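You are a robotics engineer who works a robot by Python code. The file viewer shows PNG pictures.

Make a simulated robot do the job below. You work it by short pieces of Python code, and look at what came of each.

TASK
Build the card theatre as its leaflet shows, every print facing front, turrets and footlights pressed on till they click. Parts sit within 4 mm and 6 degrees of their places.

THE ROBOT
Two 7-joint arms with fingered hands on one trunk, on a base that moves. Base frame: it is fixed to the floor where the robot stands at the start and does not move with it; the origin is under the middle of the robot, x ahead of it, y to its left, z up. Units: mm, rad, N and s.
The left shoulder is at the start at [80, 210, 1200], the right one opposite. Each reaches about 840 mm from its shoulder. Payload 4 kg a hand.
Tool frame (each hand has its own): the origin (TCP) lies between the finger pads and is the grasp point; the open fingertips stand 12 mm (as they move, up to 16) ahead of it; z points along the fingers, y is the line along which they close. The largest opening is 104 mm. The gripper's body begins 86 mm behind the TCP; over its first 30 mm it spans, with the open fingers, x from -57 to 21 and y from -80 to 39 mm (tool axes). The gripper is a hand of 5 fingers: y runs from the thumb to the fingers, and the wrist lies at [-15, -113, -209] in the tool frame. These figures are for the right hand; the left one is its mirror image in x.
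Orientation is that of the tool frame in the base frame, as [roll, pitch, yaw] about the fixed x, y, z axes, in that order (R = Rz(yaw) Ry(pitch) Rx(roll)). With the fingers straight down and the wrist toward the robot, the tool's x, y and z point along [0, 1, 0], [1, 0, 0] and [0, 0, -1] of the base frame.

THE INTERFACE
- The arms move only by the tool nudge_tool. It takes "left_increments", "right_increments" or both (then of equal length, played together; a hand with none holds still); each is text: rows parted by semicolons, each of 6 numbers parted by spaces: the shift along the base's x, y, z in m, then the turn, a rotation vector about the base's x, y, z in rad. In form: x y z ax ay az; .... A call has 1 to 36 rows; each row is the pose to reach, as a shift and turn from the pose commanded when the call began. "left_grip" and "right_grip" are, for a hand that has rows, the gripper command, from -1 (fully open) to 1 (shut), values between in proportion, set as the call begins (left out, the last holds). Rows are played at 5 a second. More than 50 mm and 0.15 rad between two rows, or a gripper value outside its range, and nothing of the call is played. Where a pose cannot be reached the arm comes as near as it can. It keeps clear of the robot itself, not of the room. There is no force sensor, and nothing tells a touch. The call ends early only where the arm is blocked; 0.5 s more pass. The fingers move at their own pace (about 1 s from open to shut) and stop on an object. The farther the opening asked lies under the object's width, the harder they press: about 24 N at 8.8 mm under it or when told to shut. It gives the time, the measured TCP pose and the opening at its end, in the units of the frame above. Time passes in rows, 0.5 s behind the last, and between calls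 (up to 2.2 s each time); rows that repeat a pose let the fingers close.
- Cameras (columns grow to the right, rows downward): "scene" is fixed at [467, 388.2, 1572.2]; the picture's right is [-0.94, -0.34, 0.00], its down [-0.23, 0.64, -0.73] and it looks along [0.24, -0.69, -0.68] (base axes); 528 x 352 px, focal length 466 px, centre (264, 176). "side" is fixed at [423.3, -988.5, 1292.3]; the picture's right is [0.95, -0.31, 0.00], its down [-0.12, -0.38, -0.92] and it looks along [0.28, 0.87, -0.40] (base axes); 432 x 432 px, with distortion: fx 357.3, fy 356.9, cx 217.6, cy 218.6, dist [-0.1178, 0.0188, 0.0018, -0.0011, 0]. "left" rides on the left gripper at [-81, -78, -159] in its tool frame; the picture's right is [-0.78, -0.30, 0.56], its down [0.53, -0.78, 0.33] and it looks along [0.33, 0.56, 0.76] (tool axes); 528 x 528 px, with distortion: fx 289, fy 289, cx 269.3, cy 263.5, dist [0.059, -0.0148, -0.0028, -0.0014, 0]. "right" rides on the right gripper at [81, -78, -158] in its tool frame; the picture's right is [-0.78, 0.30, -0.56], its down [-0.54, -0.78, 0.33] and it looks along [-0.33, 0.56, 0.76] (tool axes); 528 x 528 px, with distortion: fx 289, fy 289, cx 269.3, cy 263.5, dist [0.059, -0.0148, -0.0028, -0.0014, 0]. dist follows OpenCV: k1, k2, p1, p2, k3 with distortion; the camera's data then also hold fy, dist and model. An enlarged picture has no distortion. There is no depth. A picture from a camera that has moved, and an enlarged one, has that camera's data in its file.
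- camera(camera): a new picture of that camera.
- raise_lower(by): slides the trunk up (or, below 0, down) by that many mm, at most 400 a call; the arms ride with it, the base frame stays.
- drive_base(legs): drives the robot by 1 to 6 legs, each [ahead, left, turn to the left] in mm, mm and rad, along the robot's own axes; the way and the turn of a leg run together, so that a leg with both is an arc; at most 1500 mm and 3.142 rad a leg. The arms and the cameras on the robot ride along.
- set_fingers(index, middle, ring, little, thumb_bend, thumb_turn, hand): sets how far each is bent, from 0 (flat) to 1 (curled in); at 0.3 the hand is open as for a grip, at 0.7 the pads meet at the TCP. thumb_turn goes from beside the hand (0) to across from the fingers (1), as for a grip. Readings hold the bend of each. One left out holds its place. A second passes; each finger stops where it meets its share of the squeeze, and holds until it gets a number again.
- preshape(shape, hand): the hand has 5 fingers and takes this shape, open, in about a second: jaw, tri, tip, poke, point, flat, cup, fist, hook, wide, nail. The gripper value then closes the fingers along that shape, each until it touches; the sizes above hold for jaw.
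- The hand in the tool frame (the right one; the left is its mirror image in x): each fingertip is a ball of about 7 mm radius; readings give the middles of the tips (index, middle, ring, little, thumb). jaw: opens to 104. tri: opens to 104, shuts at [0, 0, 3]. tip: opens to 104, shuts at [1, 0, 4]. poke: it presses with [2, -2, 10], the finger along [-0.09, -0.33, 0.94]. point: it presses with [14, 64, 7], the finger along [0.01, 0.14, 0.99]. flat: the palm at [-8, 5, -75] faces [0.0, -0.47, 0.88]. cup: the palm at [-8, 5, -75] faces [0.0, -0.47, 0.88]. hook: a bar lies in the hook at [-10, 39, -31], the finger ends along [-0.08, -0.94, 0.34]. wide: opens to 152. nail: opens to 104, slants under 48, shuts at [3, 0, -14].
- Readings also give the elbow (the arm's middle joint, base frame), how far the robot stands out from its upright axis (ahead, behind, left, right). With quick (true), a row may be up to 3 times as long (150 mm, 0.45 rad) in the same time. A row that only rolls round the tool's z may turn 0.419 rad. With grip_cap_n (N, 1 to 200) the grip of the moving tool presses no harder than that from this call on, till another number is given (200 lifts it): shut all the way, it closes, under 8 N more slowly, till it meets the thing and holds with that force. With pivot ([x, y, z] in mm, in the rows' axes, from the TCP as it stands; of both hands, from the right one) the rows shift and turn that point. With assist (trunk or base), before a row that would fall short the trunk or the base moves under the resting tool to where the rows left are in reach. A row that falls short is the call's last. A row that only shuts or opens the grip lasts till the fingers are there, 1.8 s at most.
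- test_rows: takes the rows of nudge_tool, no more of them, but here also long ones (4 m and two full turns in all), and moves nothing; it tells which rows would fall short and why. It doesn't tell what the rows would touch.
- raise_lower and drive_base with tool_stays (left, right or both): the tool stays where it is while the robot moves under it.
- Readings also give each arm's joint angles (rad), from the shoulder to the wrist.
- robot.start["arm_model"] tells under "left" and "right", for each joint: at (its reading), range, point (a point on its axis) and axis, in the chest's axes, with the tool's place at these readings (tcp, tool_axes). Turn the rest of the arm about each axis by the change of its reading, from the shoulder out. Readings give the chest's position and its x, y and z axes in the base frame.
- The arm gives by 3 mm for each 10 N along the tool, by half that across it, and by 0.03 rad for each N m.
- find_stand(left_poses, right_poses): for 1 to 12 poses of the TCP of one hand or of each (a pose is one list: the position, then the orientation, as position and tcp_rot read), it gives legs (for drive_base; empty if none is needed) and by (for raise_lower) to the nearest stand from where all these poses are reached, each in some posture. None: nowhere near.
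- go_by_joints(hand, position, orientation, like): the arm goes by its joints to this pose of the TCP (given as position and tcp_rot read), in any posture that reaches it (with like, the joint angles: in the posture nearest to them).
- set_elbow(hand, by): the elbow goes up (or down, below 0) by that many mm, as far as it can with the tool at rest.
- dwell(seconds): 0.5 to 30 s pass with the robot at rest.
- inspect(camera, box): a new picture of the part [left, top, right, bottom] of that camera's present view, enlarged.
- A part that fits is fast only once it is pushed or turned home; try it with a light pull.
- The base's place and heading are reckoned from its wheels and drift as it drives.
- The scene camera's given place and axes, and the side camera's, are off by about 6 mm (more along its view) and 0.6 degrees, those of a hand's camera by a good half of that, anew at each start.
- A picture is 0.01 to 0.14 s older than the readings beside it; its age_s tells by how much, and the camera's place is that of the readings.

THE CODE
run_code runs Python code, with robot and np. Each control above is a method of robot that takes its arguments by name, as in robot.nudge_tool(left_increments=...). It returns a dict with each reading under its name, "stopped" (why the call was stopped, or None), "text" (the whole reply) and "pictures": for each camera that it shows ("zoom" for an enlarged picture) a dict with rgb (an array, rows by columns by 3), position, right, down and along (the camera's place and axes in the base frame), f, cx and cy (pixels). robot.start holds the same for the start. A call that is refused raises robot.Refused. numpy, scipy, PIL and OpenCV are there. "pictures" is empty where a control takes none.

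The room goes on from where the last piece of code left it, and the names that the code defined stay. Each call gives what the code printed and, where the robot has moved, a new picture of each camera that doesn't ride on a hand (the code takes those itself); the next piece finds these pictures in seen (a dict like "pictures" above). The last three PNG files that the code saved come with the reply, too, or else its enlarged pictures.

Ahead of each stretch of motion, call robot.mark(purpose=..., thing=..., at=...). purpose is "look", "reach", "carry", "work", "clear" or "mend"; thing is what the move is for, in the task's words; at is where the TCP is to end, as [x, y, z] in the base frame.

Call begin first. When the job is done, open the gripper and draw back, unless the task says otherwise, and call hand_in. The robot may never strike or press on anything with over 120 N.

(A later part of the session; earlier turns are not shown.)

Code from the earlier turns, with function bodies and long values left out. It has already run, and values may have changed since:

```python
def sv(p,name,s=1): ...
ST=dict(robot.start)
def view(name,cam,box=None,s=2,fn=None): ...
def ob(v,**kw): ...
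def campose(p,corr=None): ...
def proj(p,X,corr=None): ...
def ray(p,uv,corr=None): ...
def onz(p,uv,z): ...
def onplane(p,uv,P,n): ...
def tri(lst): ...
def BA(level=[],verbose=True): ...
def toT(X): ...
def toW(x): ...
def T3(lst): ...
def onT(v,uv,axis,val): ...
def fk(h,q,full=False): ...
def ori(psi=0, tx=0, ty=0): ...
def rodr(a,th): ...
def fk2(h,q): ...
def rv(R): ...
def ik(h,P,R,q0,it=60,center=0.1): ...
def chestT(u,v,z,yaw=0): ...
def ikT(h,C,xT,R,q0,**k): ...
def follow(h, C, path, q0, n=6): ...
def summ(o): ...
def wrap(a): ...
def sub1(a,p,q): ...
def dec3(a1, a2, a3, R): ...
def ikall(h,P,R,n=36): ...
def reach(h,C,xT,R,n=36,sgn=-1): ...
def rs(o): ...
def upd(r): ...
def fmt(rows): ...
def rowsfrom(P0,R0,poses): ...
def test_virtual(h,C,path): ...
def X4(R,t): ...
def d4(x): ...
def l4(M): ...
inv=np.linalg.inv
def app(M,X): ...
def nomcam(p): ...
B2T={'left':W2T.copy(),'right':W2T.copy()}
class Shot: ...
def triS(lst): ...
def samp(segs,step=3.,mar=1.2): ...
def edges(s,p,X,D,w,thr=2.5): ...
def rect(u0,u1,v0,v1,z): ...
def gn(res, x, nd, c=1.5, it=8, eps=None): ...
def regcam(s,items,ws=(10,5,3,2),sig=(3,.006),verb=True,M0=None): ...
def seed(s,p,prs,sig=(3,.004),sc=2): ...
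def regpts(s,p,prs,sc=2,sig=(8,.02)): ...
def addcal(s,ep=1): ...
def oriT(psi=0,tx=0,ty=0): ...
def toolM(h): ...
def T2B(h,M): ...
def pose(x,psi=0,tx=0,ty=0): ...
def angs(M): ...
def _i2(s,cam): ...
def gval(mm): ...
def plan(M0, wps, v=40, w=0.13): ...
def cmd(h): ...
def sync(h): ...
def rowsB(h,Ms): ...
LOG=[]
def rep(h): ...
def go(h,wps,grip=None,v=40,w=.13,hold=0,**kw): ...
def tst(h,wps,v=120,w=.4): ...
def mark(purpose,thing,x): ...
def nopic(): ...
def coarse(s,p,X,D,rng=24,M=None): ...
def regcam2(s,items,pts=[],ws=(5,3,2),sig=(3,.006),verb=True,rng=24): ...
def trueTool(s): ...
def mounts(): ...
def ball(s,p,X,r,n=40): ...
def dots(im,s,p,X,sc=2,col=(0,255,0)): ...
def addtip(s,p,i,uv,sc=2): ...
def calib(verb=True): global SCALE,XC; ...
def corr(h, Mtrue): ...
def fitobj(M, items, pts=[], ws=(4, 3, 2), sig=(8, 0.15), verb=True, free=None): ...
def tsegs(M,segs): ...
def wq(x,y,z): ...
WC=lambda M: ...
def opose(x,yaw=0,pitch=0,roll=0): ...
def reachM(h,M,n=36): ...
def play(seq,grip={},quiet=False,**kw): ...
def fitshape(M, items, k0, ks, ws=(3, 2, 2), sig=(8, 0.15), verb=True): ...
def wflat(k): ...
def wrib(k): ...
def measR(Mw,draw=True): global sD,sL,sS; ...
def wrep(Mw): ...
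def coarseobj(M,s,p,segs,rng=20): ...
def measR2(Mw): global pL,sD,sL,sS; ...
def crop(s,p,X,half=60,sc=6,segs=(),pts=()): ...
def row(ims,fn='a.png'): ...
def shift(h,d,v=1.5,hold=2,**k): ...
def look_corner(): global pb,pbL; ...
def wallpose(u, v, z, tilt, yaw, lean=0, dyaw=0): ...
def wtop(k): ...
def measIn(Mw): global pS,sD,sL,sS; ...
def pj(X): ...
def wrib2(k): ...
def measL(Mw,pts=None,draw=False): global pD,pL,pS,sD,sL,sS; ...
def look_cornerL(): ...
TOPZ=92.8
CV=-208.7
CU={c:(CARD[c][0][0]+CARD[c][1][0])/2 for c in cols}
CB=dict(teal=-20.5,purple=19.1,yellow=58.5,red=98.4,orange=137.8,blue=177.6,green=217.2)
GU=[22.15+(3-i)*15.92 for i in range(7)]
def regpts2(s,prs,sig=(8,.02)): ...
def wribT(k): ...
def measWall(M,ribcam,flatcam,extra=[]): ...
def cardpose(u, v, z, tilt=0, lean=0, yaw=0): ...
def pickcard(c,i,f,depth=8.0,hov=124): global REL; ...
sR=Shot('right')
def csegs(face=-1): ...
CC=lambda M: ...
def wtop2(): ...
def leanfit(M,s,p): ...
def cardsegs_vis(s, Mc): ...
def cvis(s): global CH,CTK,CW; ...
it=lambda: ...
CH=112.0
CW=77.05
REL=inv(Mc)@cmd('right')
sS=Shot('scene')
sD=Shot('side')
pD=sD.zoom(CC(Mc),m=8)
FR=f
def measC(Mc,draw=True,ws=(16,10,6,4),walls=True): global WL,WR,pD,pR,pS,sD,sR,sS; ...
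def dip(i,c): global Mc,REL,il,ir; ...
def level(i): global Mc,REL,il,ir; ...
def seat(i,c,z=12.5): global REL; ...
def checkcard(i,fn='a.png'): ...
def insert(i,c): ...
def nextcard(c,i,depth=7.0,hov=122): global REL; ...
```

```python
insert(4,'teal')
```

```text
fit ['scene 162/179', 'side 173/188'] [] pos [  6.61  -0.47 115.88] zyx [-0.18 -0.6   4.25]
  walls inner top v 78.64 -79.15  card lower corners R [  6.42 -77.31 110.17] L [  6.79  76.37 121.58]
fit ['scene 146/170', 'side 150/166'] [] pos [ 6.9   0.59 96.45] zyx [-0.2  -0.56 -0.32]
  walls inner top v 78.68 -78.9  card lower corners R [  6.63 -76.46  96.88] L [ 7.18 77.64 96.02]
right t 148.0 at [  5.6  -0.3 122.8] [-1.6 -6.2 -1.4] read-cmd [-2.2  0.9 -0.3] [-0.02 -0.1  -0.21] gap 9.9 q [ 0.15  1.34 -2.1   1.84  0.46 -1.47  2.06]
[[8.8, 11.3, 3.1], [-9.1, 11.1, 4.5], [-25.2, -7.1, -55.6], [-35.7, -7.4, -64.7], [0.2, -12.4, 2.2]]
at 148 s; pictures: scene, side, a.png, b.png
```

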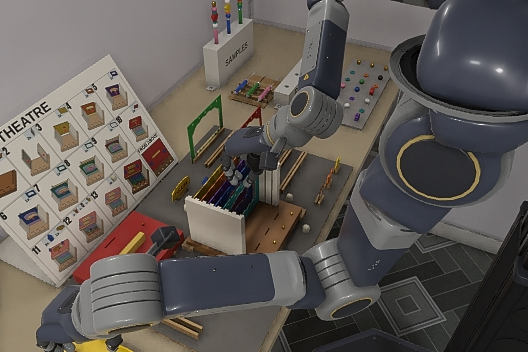

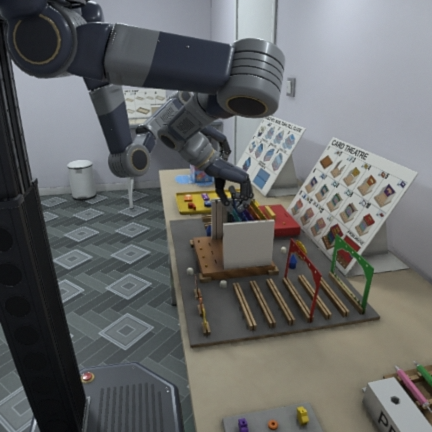

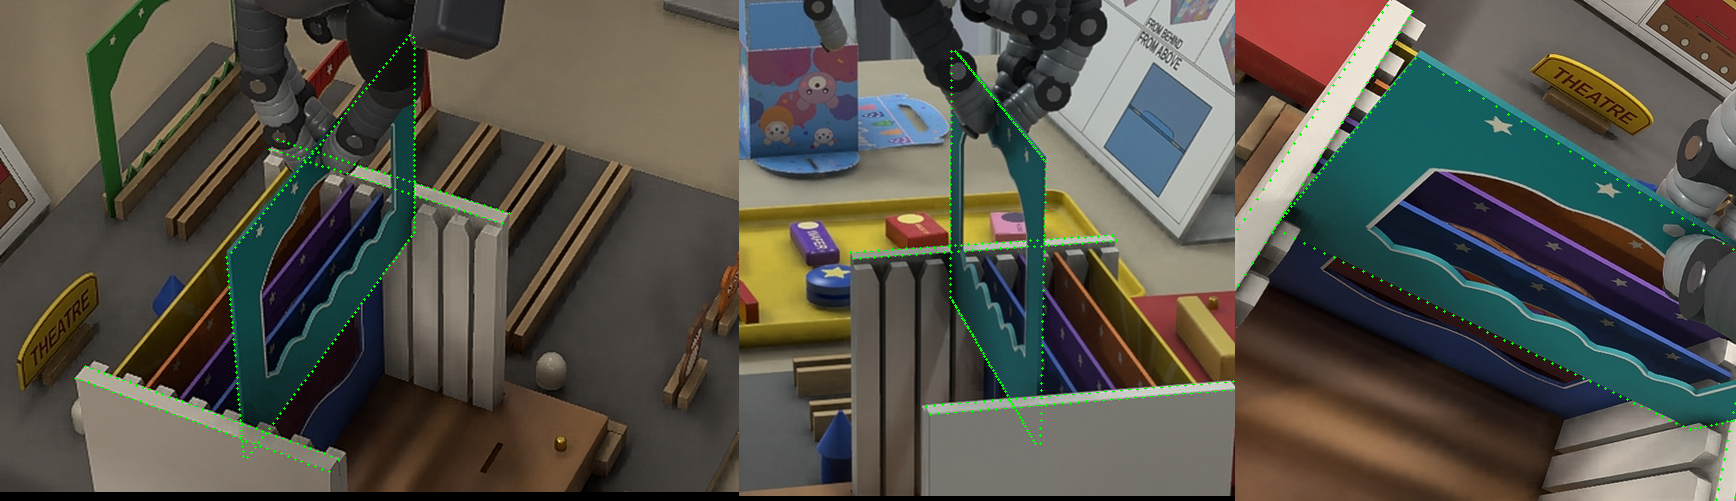

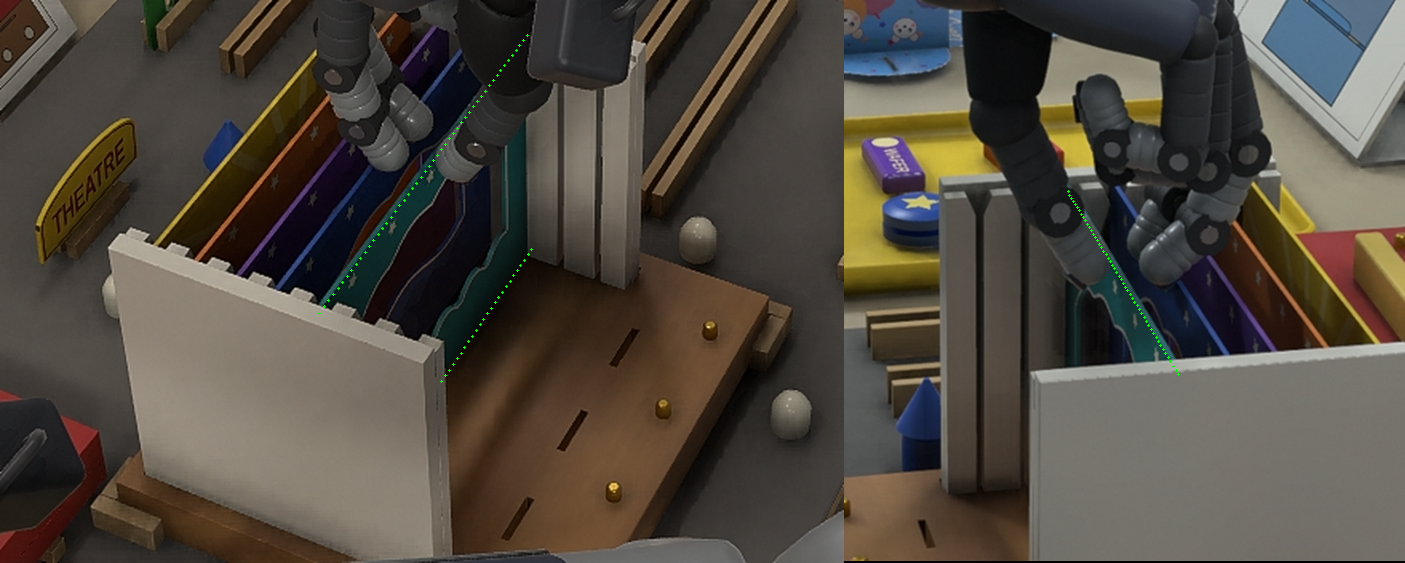

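```python
NCARD=5
nextcard('green',5,hov=123)
Mc,il,ir=measC(cmd('right')@inv(REL))
```

```text
22 every row is in reach
[[7.4, 4.1, 4.1], [-9.6, 5.6, 3.0], [-25.2, -7.1, -55.6], [-35.9, -8.1, -62.3], [0.4, -9.4, 3.3]]
right t 155.1 at [ -9.1  -6.4 237.9] [ 1.2 -5.7  4.1] read-cmd [-0.9  0.4  1.1] [-0.01 -0.09  0.  ] gap 0.0 q [ 0.3   1.58 -1.88  2.12  0.67 -1.49  1.98]
elbow [ -47. -313.  509.]
fit ['scene 64/115', 'side 52/98'] [] pos [-10.18   1.72 128.05] zyx [1.18 0.06 4.37]
  walls inner top v 78.62 -78.85  card lower corners R [ -8.61 -75.09 122.19] L [-11.75  78.53 133.92]
at 155 s; pictures: scene, side, a.png
```

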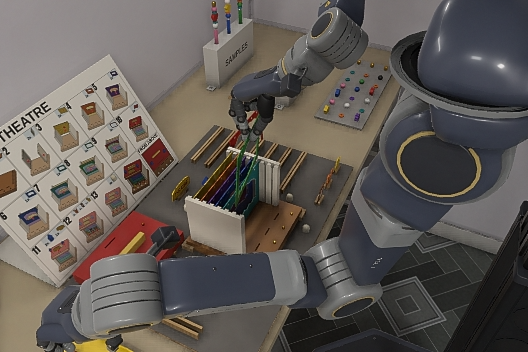

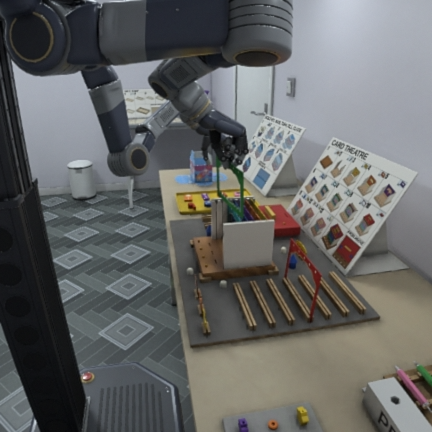

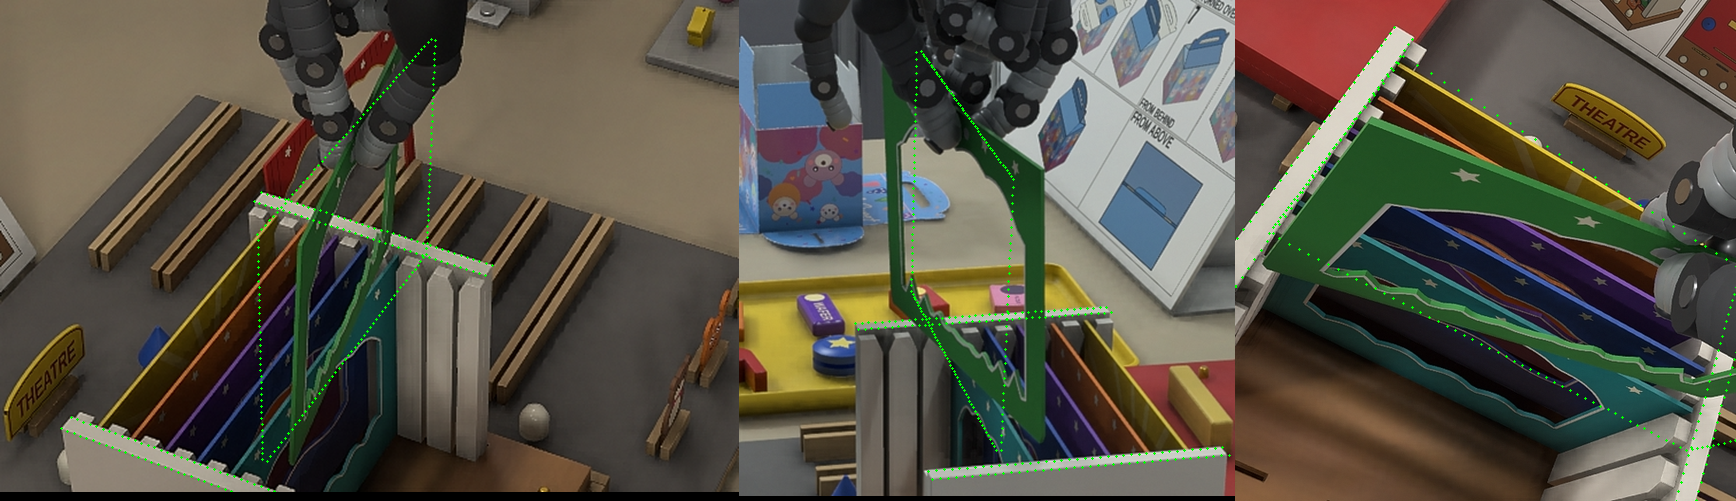

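```python
print(ST['right_fingertips'],ST['right_bend'])
k=2/1.15; k2=2/.95
Mi=fitobj(Mc,[],pts=[(sD,pD,(0,CW,0),((892-739)*k,305*k)),(sD,pD,(0,-CW,0),((1045-739)*k,443*k)),(sD,pD,(0,-CW,CH),((1043-739)*k,170*k)),(sR,pR,(0,CW,CH),((1370-1235)*k2,120*k2)),(sR,pR,(0,CW,0),((1266-1235)*k2,265*k2))],sig=(20,.5))
Mc,il,ir=measC(Mi,ws=(8,5,3))
print(app(inv(Mc)@toolM('right'),ST['right_fingertips']).round(1))
sv(sS.zoom([toolM('right')[:3,3]]),'b.png',1.6)
```

```text
[[7.1, 2.6, 3.7], [-8.9, 4.2, 2.1], [-24.8, -4.5, -64.3], [-36.8, -5.0, -71.3], [0.0, -7.9, 3.3]] [0.7, 0.71, 1.0, 1.0, 0.7, 1.0]
fit [] [ 4.1 -2.6 -1.3  0.1  1.3  0.5 -0.7  0.3 -0.1  1.6] pos [ -5.78  -1.4  127.82] zyx [10.86 -2.75  2.38]
fit ['scene 160/192', 'side 137/185'] [] pos [ -6.24  -0.08 127.67] zyx [11.46 -3.16  2.47]
  walls inner top v 78.61 -78.91  card lower corners R [  9.24 -75.49 124.35] L [-21.72  75.33 130.98]
[[  6.1   5.7 107. ]
 [  4.8 -10.4 108.4]
 [-10.3 -25.1 173.9]
 [-13.3 -36.9 180.6]
 [ -5.5   0.5 106.7]]
at 155 s; pictures: a.png, b.png
```

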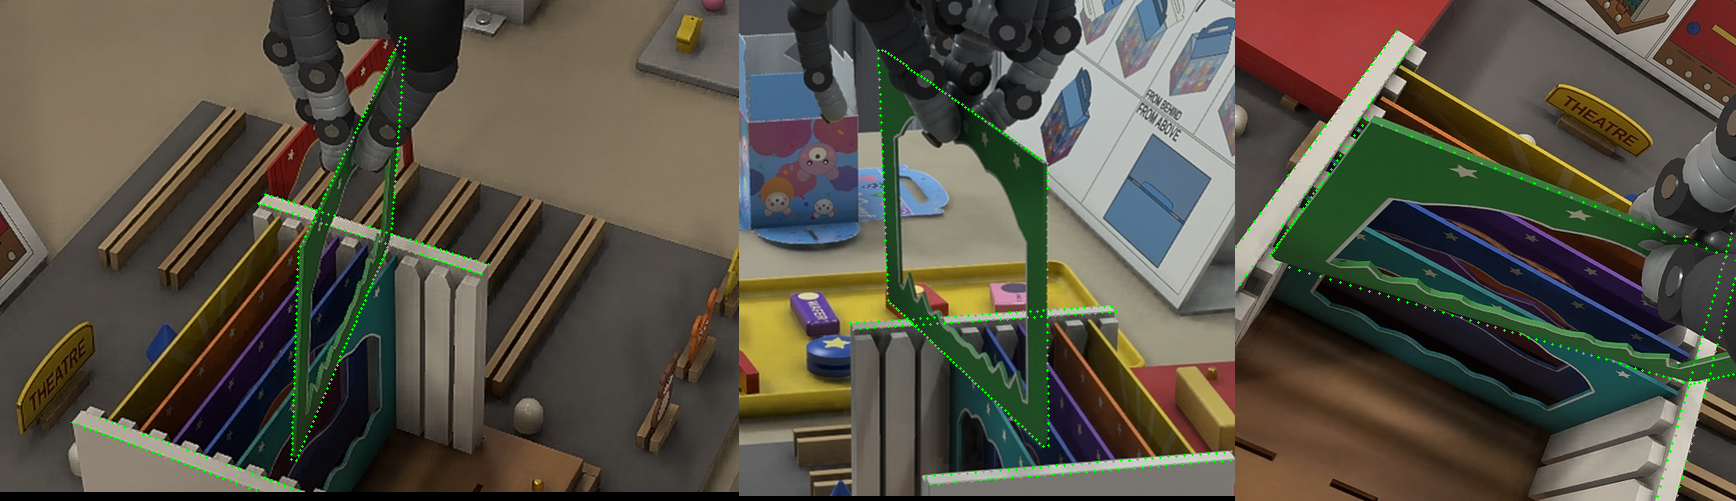

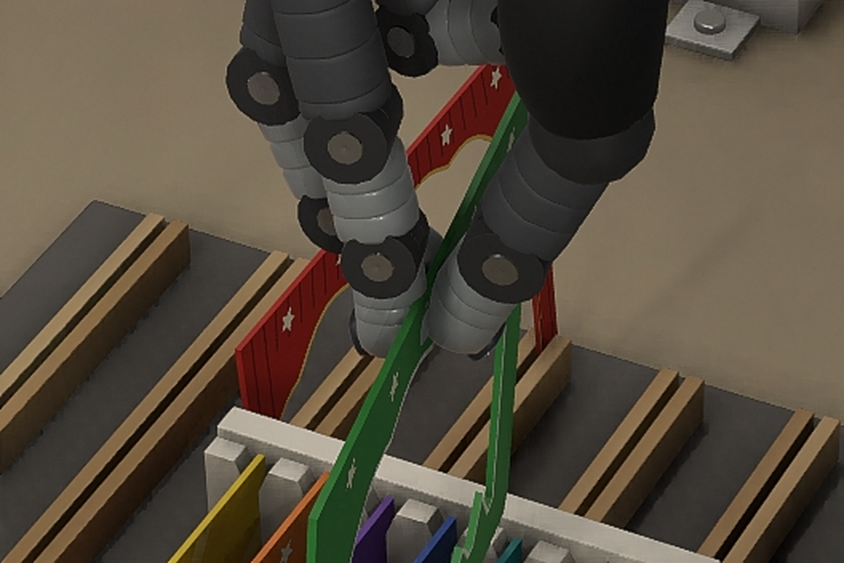

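```python
REL=inv(Mc)@cmd('right')
go('right',[cardpose(GU[5],-77,121.5,4)@REL],v=5,w=.05,hold=1)
Mc,il,ir=measC(cmd('right')@inv(REL))
```

```text
right t 156.6 at [ -8.   -8.3 235.9] [-10.3  -2.2   5. ] read-cmd [-1.2  1.   0.1] [0.01 0.07 0.07] gap 0.0 q [ 0.25  1.56 -1.81  2.06  0.8  -1.62  2.08]
fit ['scene 149/182', 'side 163/190'] [] pos [ -9.68  -0.14 126.71] zyx [-0.17  0.31  4.37]
  walls inner top v 78.62 -78.88  card lower corners R [ -9.94 -76.97 120.84] L [ -9.42  76.68 132.58]
at 157 s; pictures: scene, side, a.png
```

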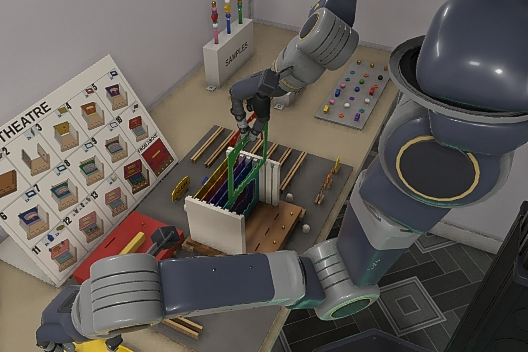

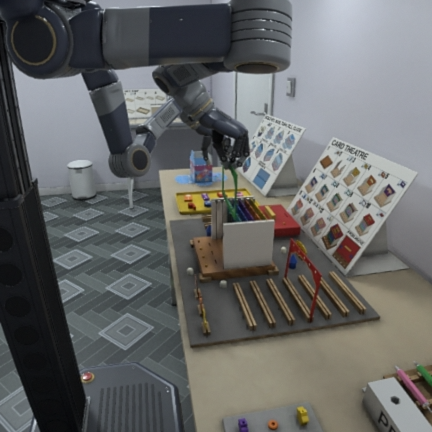

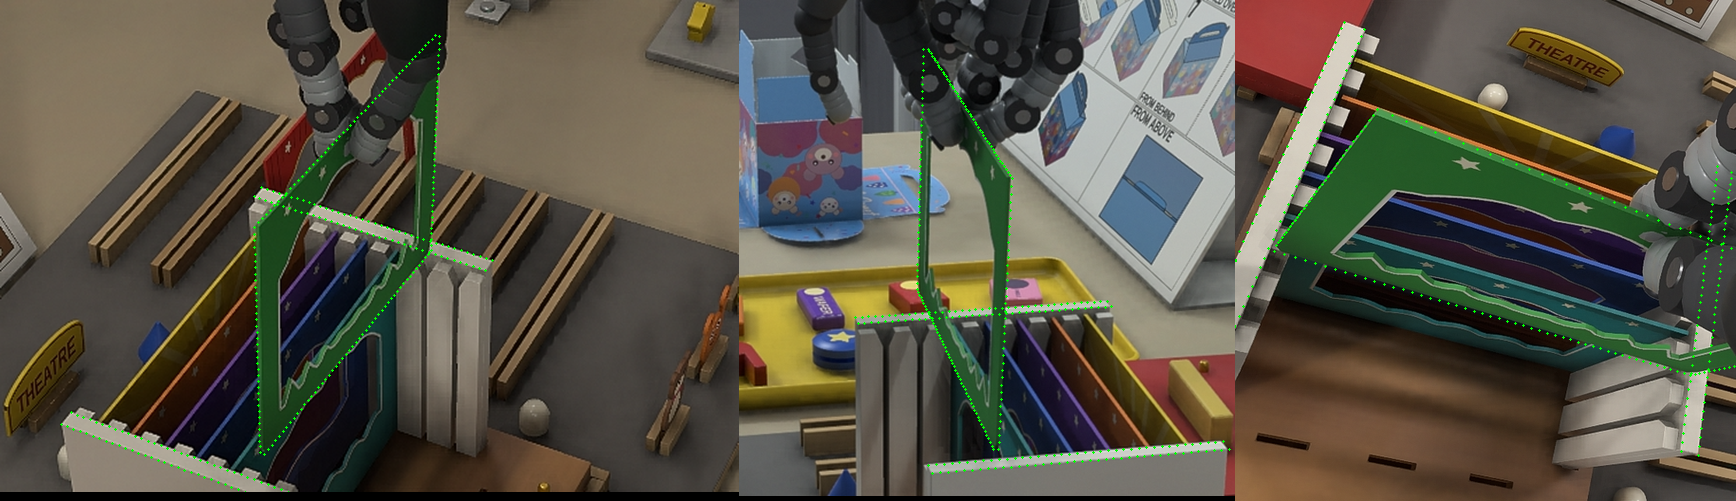

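```python
insert(5,'green')
```

```text
fit ['scene 158/184', 'side 138/195'] [] pos [ -9.58  -1.3  116.36] zyx [-1.78 -0.25  3.31]
  walls inner top v 78.62 -79.6  card lower corners R [-11.95 -78.19 111.91] L [ -7.2   75.58 120.81]
corner not in
at 158 s; pictures: scene, side, a.png
```

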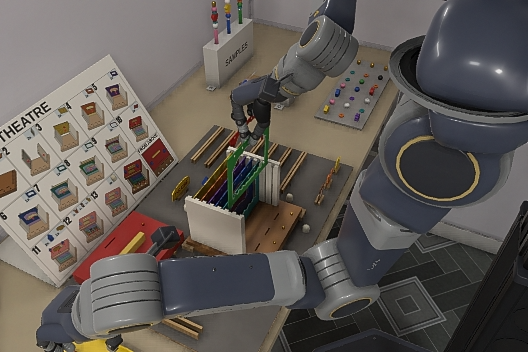

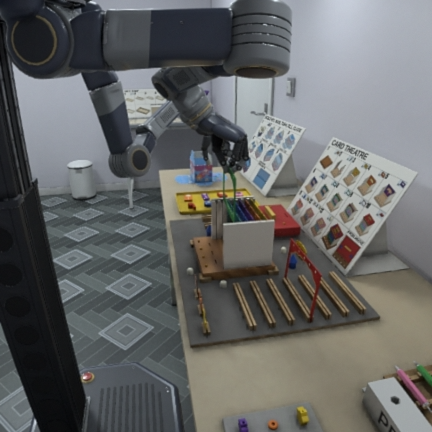

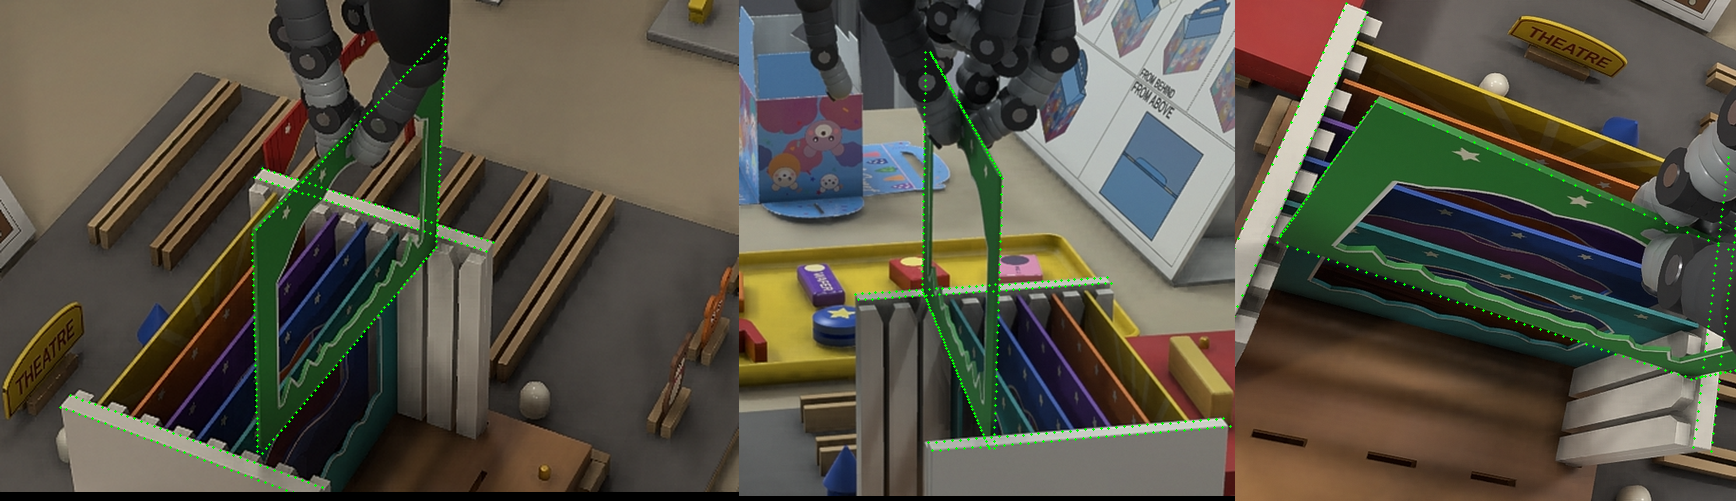

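```python
REL=inv(Mc)@cmd('right')
go('right',[(cardpose(GU[5],-77.2,111,4,0,.3)@REL,2),(cardpose(GU[5],-77.3,108,3.5,0,.4)@REL,3),(cardpose(GU[5],-77.3,105,1.5,0,.4)@REL,3),(cardpose(GU[5],-77,99,0,0,.3)@REL,3)],w=.03,hold=1,quiet=True)
Mc,il,ir=measC(cmd('right')@inv(REL),ws=(8,5,3))
```

```text
fit ['scene 141/169', 'side 146/168'] [] pos [-9.62 -0.32 98.76] zyx [-0.57  0.18 -0.42]
  walls inner top v 78.63 -78.87  card lower corners R [-10.39 -77.36  99.33] L [-8.85 76.73 98.19]
at 160 s; pictures: scene, side, a.png
```

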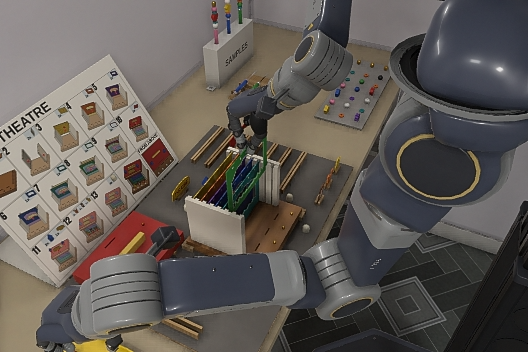

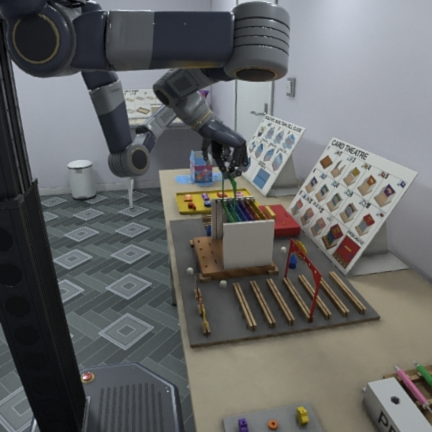

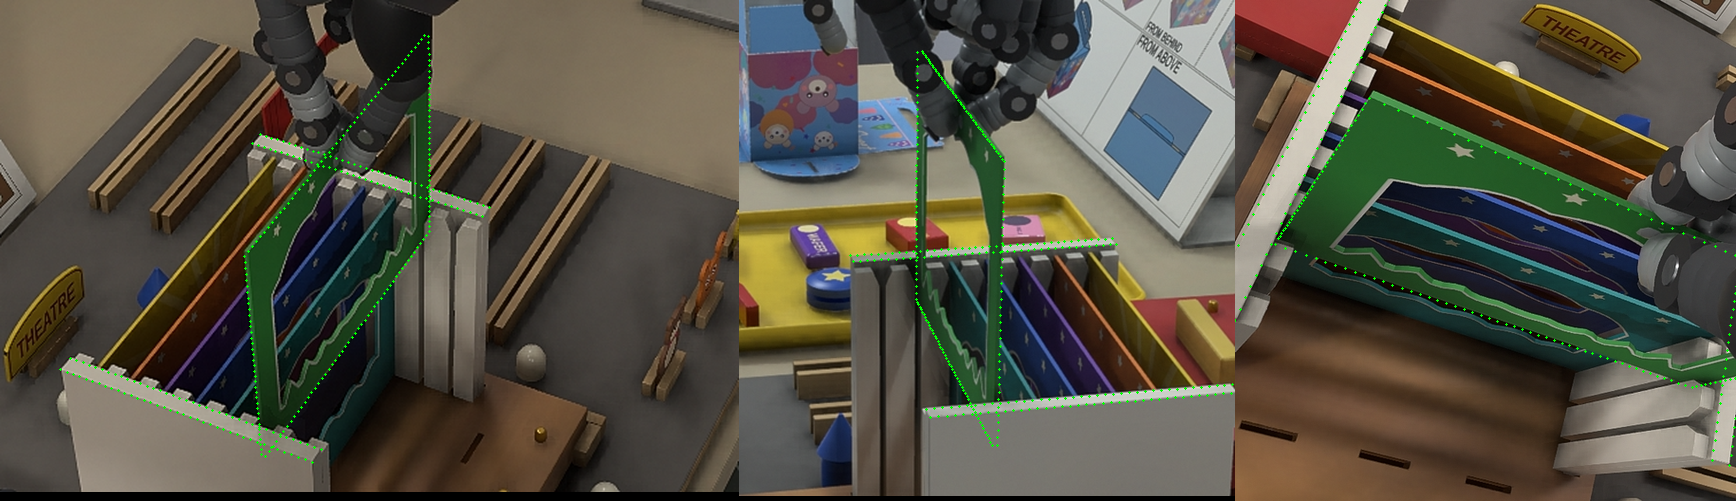

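```python
seat(5,'green',11); checkcard(5)
```

```text
right t 163.6 at [ -8.7   0.1 122.2] [-7.4 -2.8  1.7] read-cmd [-1.1  1.6  1.6] [-0.18  0.18 -0.04] gap 7.0 q [ 0.14  1.35 -2.1   1.86  0.53 -1.48  2.17]
[[7.4, 10.7, 3.4], [-9.1, 8.7, 2.6], [-24.4, -5.7, -63.0], [-37.1, -5.8, -68.9], [0.4, -11.0, 3.1]]
at 164 s; pictures: scene, side, a.png
```

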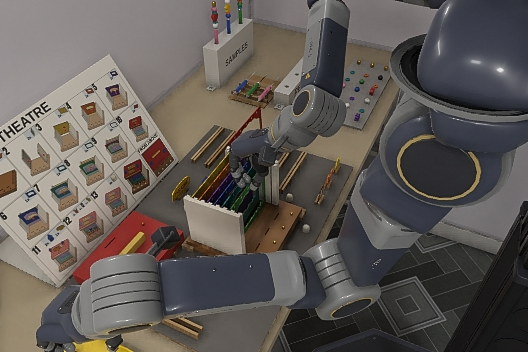

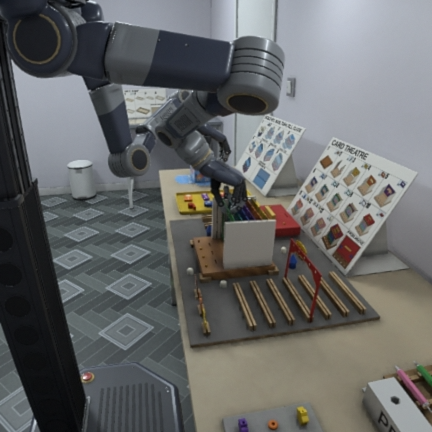

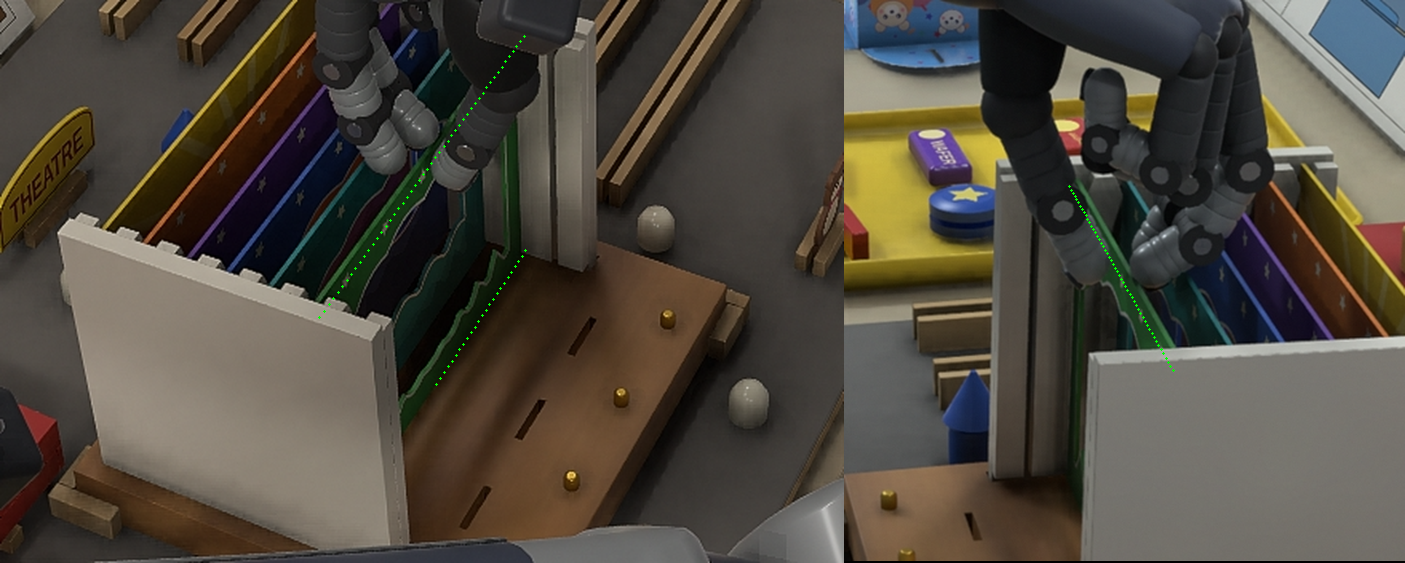

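```python
NCARD=6
nextcard('red',6,depth=7.5,hov=123)
Mi=cmd('right')@inv(REL)
Mc,il,ir=measC(Mi)
```

```text
20 every row is in reach
[[8.9, 3.8, 3.8], [-9.1, -0.1, -2.8], [-25.1, -6.9, -54.7], [-35.4, -8.9, -62.0], [-0.1, -11.2, 3.2]]
right t 171.1 at [-22.9  -5.8 236.3] [ 1.1 -5.8  4.1] read-cmd [1.1 1.  0. ] [-0.   -0.21 -0.06] gap 0.0 q [ 0.32  1.4  -1.8   2.16  0.57 -1.64  1.88]
elbow [ -54. -319.  455.]
fit ['scene 81/151', 'side 50/102'] [] pos [-23.74  -1.09 126.64] zyx [1.13 1.55 2.81]
  walls inner top v 78.51 -78.98  card lower corners R [-22.33 -78.04 122.86] L [-25.15  75.85 130.43]
at 171 s; pictures: scene, side, a.png
```

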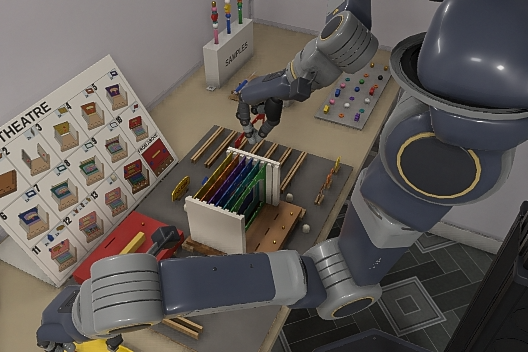

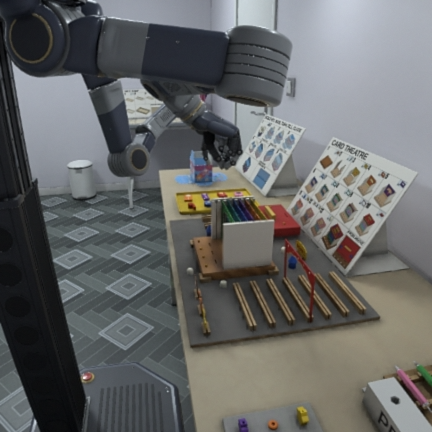

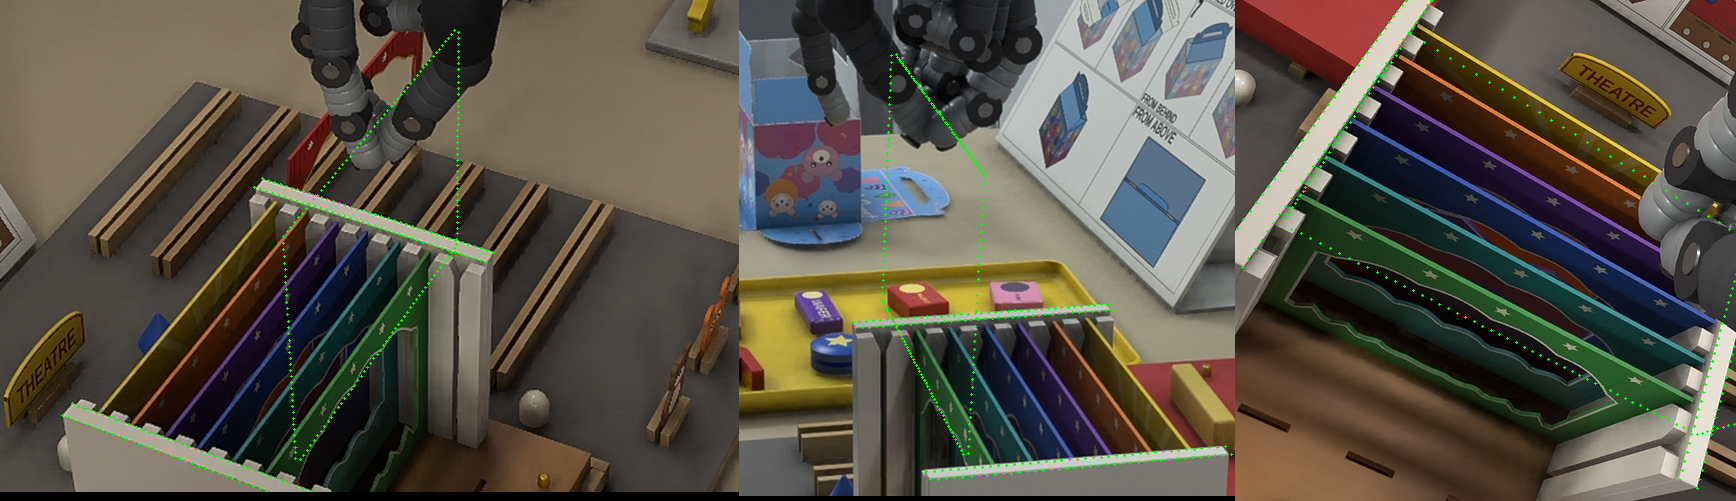

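```python
print([ (l[1]['clock'],l[1]['right_fingertips'][:2]+l[1]['right_fingertips'][4:],np.round(app(B2T['right'],l[1]['right_position'])/SCALE,1)) for l in LOG[-3:]])
Mr=opose([CB['red'],CV,TOPZ-CH],0,-3.6)
sS=Shot('scene'); sD=Shot('side'); pS=sS.zoom(CC(Mr),m=8); pD=sD.zoom(CC(Mr),m=8)
row([sS.draw(pS,tsegs(Mr,csegs()),None,1.6),sD.draw(pD,tsegs(Mr,csegs()),None,2)])
```

```text
[(166.3, [[9.2, 14.5, 4.3], [-8.7, 6.4, -2.0], [0.7, -13.9, 3.3]], array([  94.7, -209.3,   98. ])), (167.4, [[8.9, 3.8, 3.8], [-9.1, -0.1, -2.8], [-0.1, -11.2, 3.2]], array([  94.8, -208.9,   97.5])), (171.1, [[8.1, 3.0, 4.0], [-8.7, 4.1, 0.8], [-0.4, -2.3, 1.2]], array([-22.9,  -5.8, 236.3]))]
at 171 s; pictures: a.png
```

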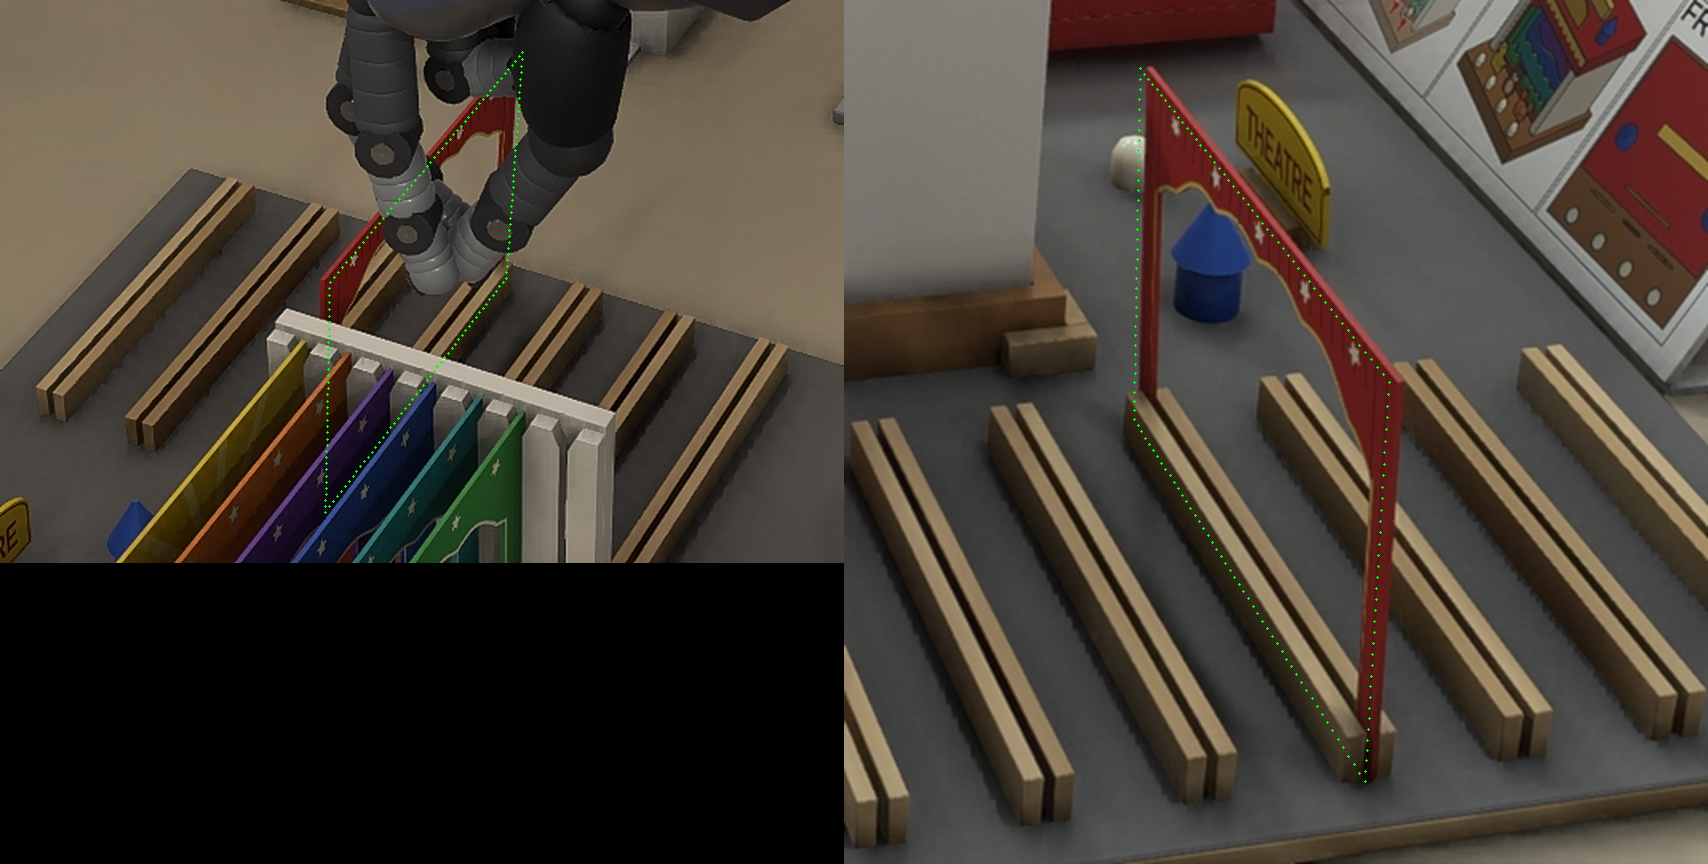

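```python
Mr=opose([CB['red'],CV,TOPZ-CH],0,-2.5)
Mr=fitobj(Mr,[(sD,pD,cardsegs_vis(sD,Mr)[1:]),(sS,pS,[((0,CW,CH),(0,-CW,CH)),((1,CW,CH),(1,CW,CH-12))])],ws=(5,3,2),sig=[.5,2,.3,.003,.1,.01])
t=app(Mr,(0,0,CH)); print(t,app(Mr,(0,0,0))); CU['red']=t[0]; CB['red']=Mr[0,3]; CV0=CV; CV=t[1]
c='red'; i=6; depth=7.5
ub=CB[c]; lean=np.degrees(np.arctan2(CU[c]-ub,CH)); Mr=opose([ub,CV,TOPZ-CH],0,lean)
G=FR(Mr@pose([0,0,CH-depth+4],1,-5.8)); REL=inv(Mr)@G; up=lambda d:Mr@opose([0,0,d])@REL
mark('mend','red card, missed at the first try',G[:3,3])
mid=up(70); mid[1,3]=-165; mid[0,3]=70
go('right',[mid,(up(22),30)],grip=gval(15),hold=1)
sS=Shot('scene'); sD=Shot('side'); tips=app(toolM('right'),ST['right_fingertips']); pD=sD.zoom([t]); pS=sS.zoom([t])
sR=Shot('right'); pR=sR.zoom([t,tips[0],tips[4]],m=25)
row([sD.draw(pD,tsegs(Mr,csegs()),None,1.2),sR.draw(pR,tsegs(Mr,csegs()),None,1.2)])
```

```text
fit ['side 144/148', 'scene 15/57'] [] pos [  99.11 -209.34  -19.27] zyx [-0.13 -3.17 -0.16]
[  92.918 -209.011   92.558] [  99.112 -209.343  -19.27 ]
right t 173.8 at [  92.7 -207.4  110.8] [ 0.5 -8.6 -0.1] read-cmd [-0.8  1.7 -0.1] [-0.16  0.15 -0.08] gap 14.1 q [ 0.94  1.39 -2.22  1.81  0.18 -0.82  1.68]
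at 174 s; pictures: scene, side, a.png
```

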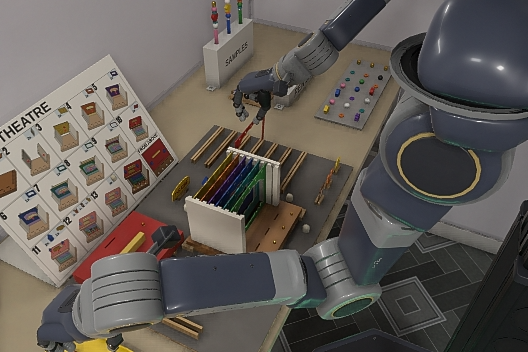

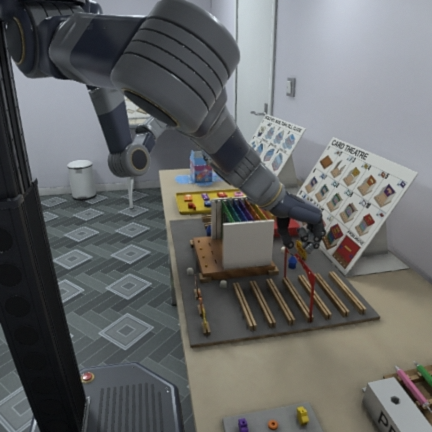

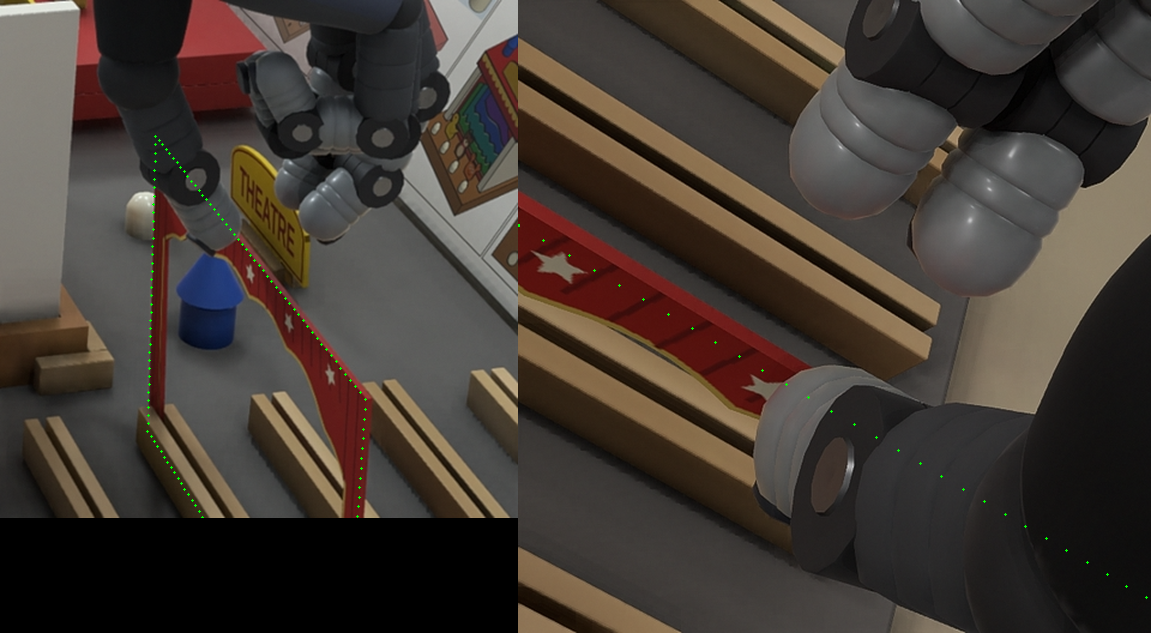

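```python
G[0,3]+=0.7; G[2,3]-=0.5; REL=inv(Mr)@G
go('right',[(G,11)]); assert toolM('right')[2,3]<G[2,3]+2.5
go('right',[G],grip=1.0,grip_cap_n=10,quiet=True); print(ST['right_fingertips'])
mark('carry','red card into its grooves',(opose([GU[i],0,13])@REL)[:3,3])
um=lambda t:ub*(1-t)+GU[i]*t; hov=123
go('right',[(up(9),9),(up(36),25),opose([um(.15),CV+5,97])@REL,opose([um(.35),CV+28,134])@REL,opose([um(.9),-45,140],0,0,2)@REL,(cardpose(GU[i],-76,hov+5,4)@REL,25),(cardpose(GU[i],-76,hov,4)@REL,8)],hold=1)
print(ST['right_fingertips'])
Mc,il,ir=measC(cmd('right')@inv(REL))
```

```text
right t 174.9 at [  94.  -207.6   87.9] [ 0.5 -8.6 -0.1] read-cmd [-1.4  1.5 -0.5] [-0.16  0.15 -0.08] gap 14.1 q [ 0.94  1.32 -2.24  1.75  0.12 -0.8   1.68]
[[7.6, 5.7, 3.6], [-8.7, 5.9, 3.7], [-24.6, -7.5, -56.5], [-36.0, -8.4, -63.1], [-0.4, -6.7, 2.4]]
right t 179.7 at [-24.6  -5.3 235.2] [ 0.3 -5.4  4.2] read-cmd [-1.2  1.4 -0.5] [0.05 0.12 0.1 ] gap 0.0 q [ 0.29  1.5  -1.84  2.15  0.64 -1.59  1.97]
[[8.1, 5.1, 3.7], [-9.6, 5.5, 3.7], [-24.8, -3.8, -65.7], [-36.7, -4.9, -71.1], [0.0, -7.0, 1.6]]
fit ['scene 139/183', 'side 144/197'] [] pos [-24.34   2.67 131.33] zyx [ 0.14 -0.23  4.85]
  walls inner top v 78.52 -78.9  card lower corners R [-24.13 -74.11 124.82] L [-24.56  79.44 137.85]
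at 180 s; pictures: scene, side, a.png
```

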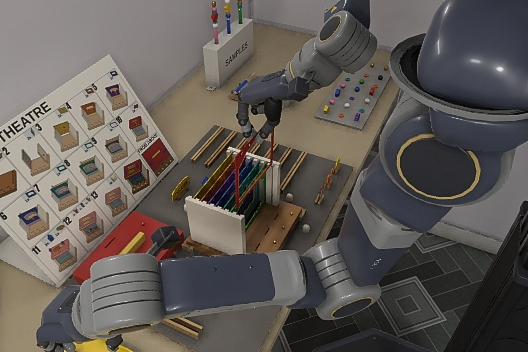

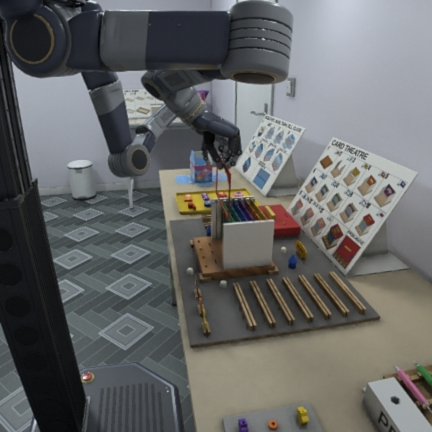

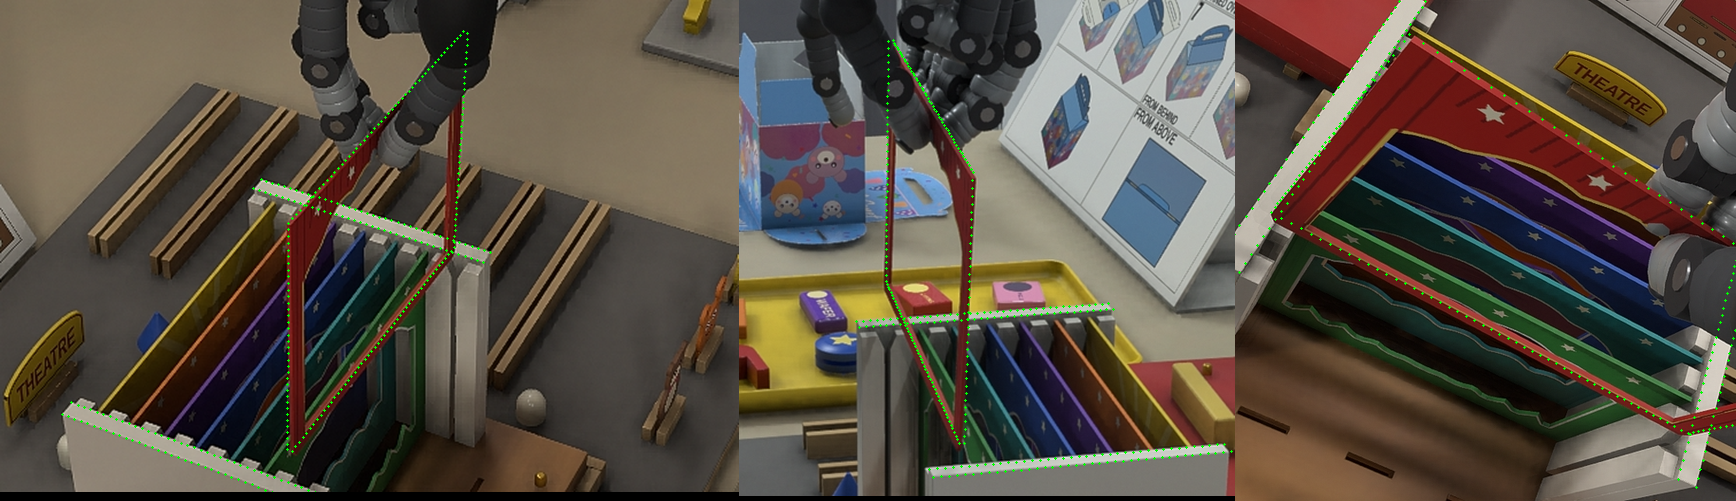

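```python
def insert(i,c,z=12.5):
    dip(i,c); r=app(Mc,(0,-CW,0))
    if abs(r[0]-GU[i])>2.2 or r[2]>112.8: print('corner not in'); return False
    level(i); r=app(Mc,(0,-CW,0)); l=app(Mc,(0,CW,0))
    if max(abs(r[0]-GU[i]),abs(l[0]-GU[i]))>2.2 or max(r[2],l[2])>100 or abs(r[2]-l[2])>5: print('card not in'); return False
    seat(i,c,z); checkcard(i,'b.png'); return True
insert(6,'red',13.5)
```

```text
fit ['scene 151/180', 'side 142/198'] [] pos [-25.61  -2.5  116.58] zyx [ 0.13 -0.15  4.04]
  walls inner top v 78.55 -80.13  card lower corners R [-25.43 -79.36 111.15] L [-25.8   74.36 122.01]
fit ['scene 139/169', 'side 117/179'] [] pos [-25.64  -0.51  96.02] zyx [-0.21  0.    0.17]
  walls inner top v 78.57 -78.89  card lower corners R [-25.92 -77.56  95.79] L [-25.36  76.54  96.24]
right t 186.4 at [-25.3   4.2 119.2] [ 0.4 -5.1 -0.8] read-cmd [-1.3  2.2  1.2] [ 0.18  0.07 -0.16] gap 8.8 q [ 0.14  1.29 -2.13  1.9   0.41 -1.51  2.09]
[[8.0, 10.8, 3.7], [-9.7, 10.7, 4.2], [-24.8, -3.8, -65.7], [-36.7, -4.9, -71.1], [-0.4, -12.1, 3.2]]
at 186 s; pictures: scene, side, a.png, b.png
```

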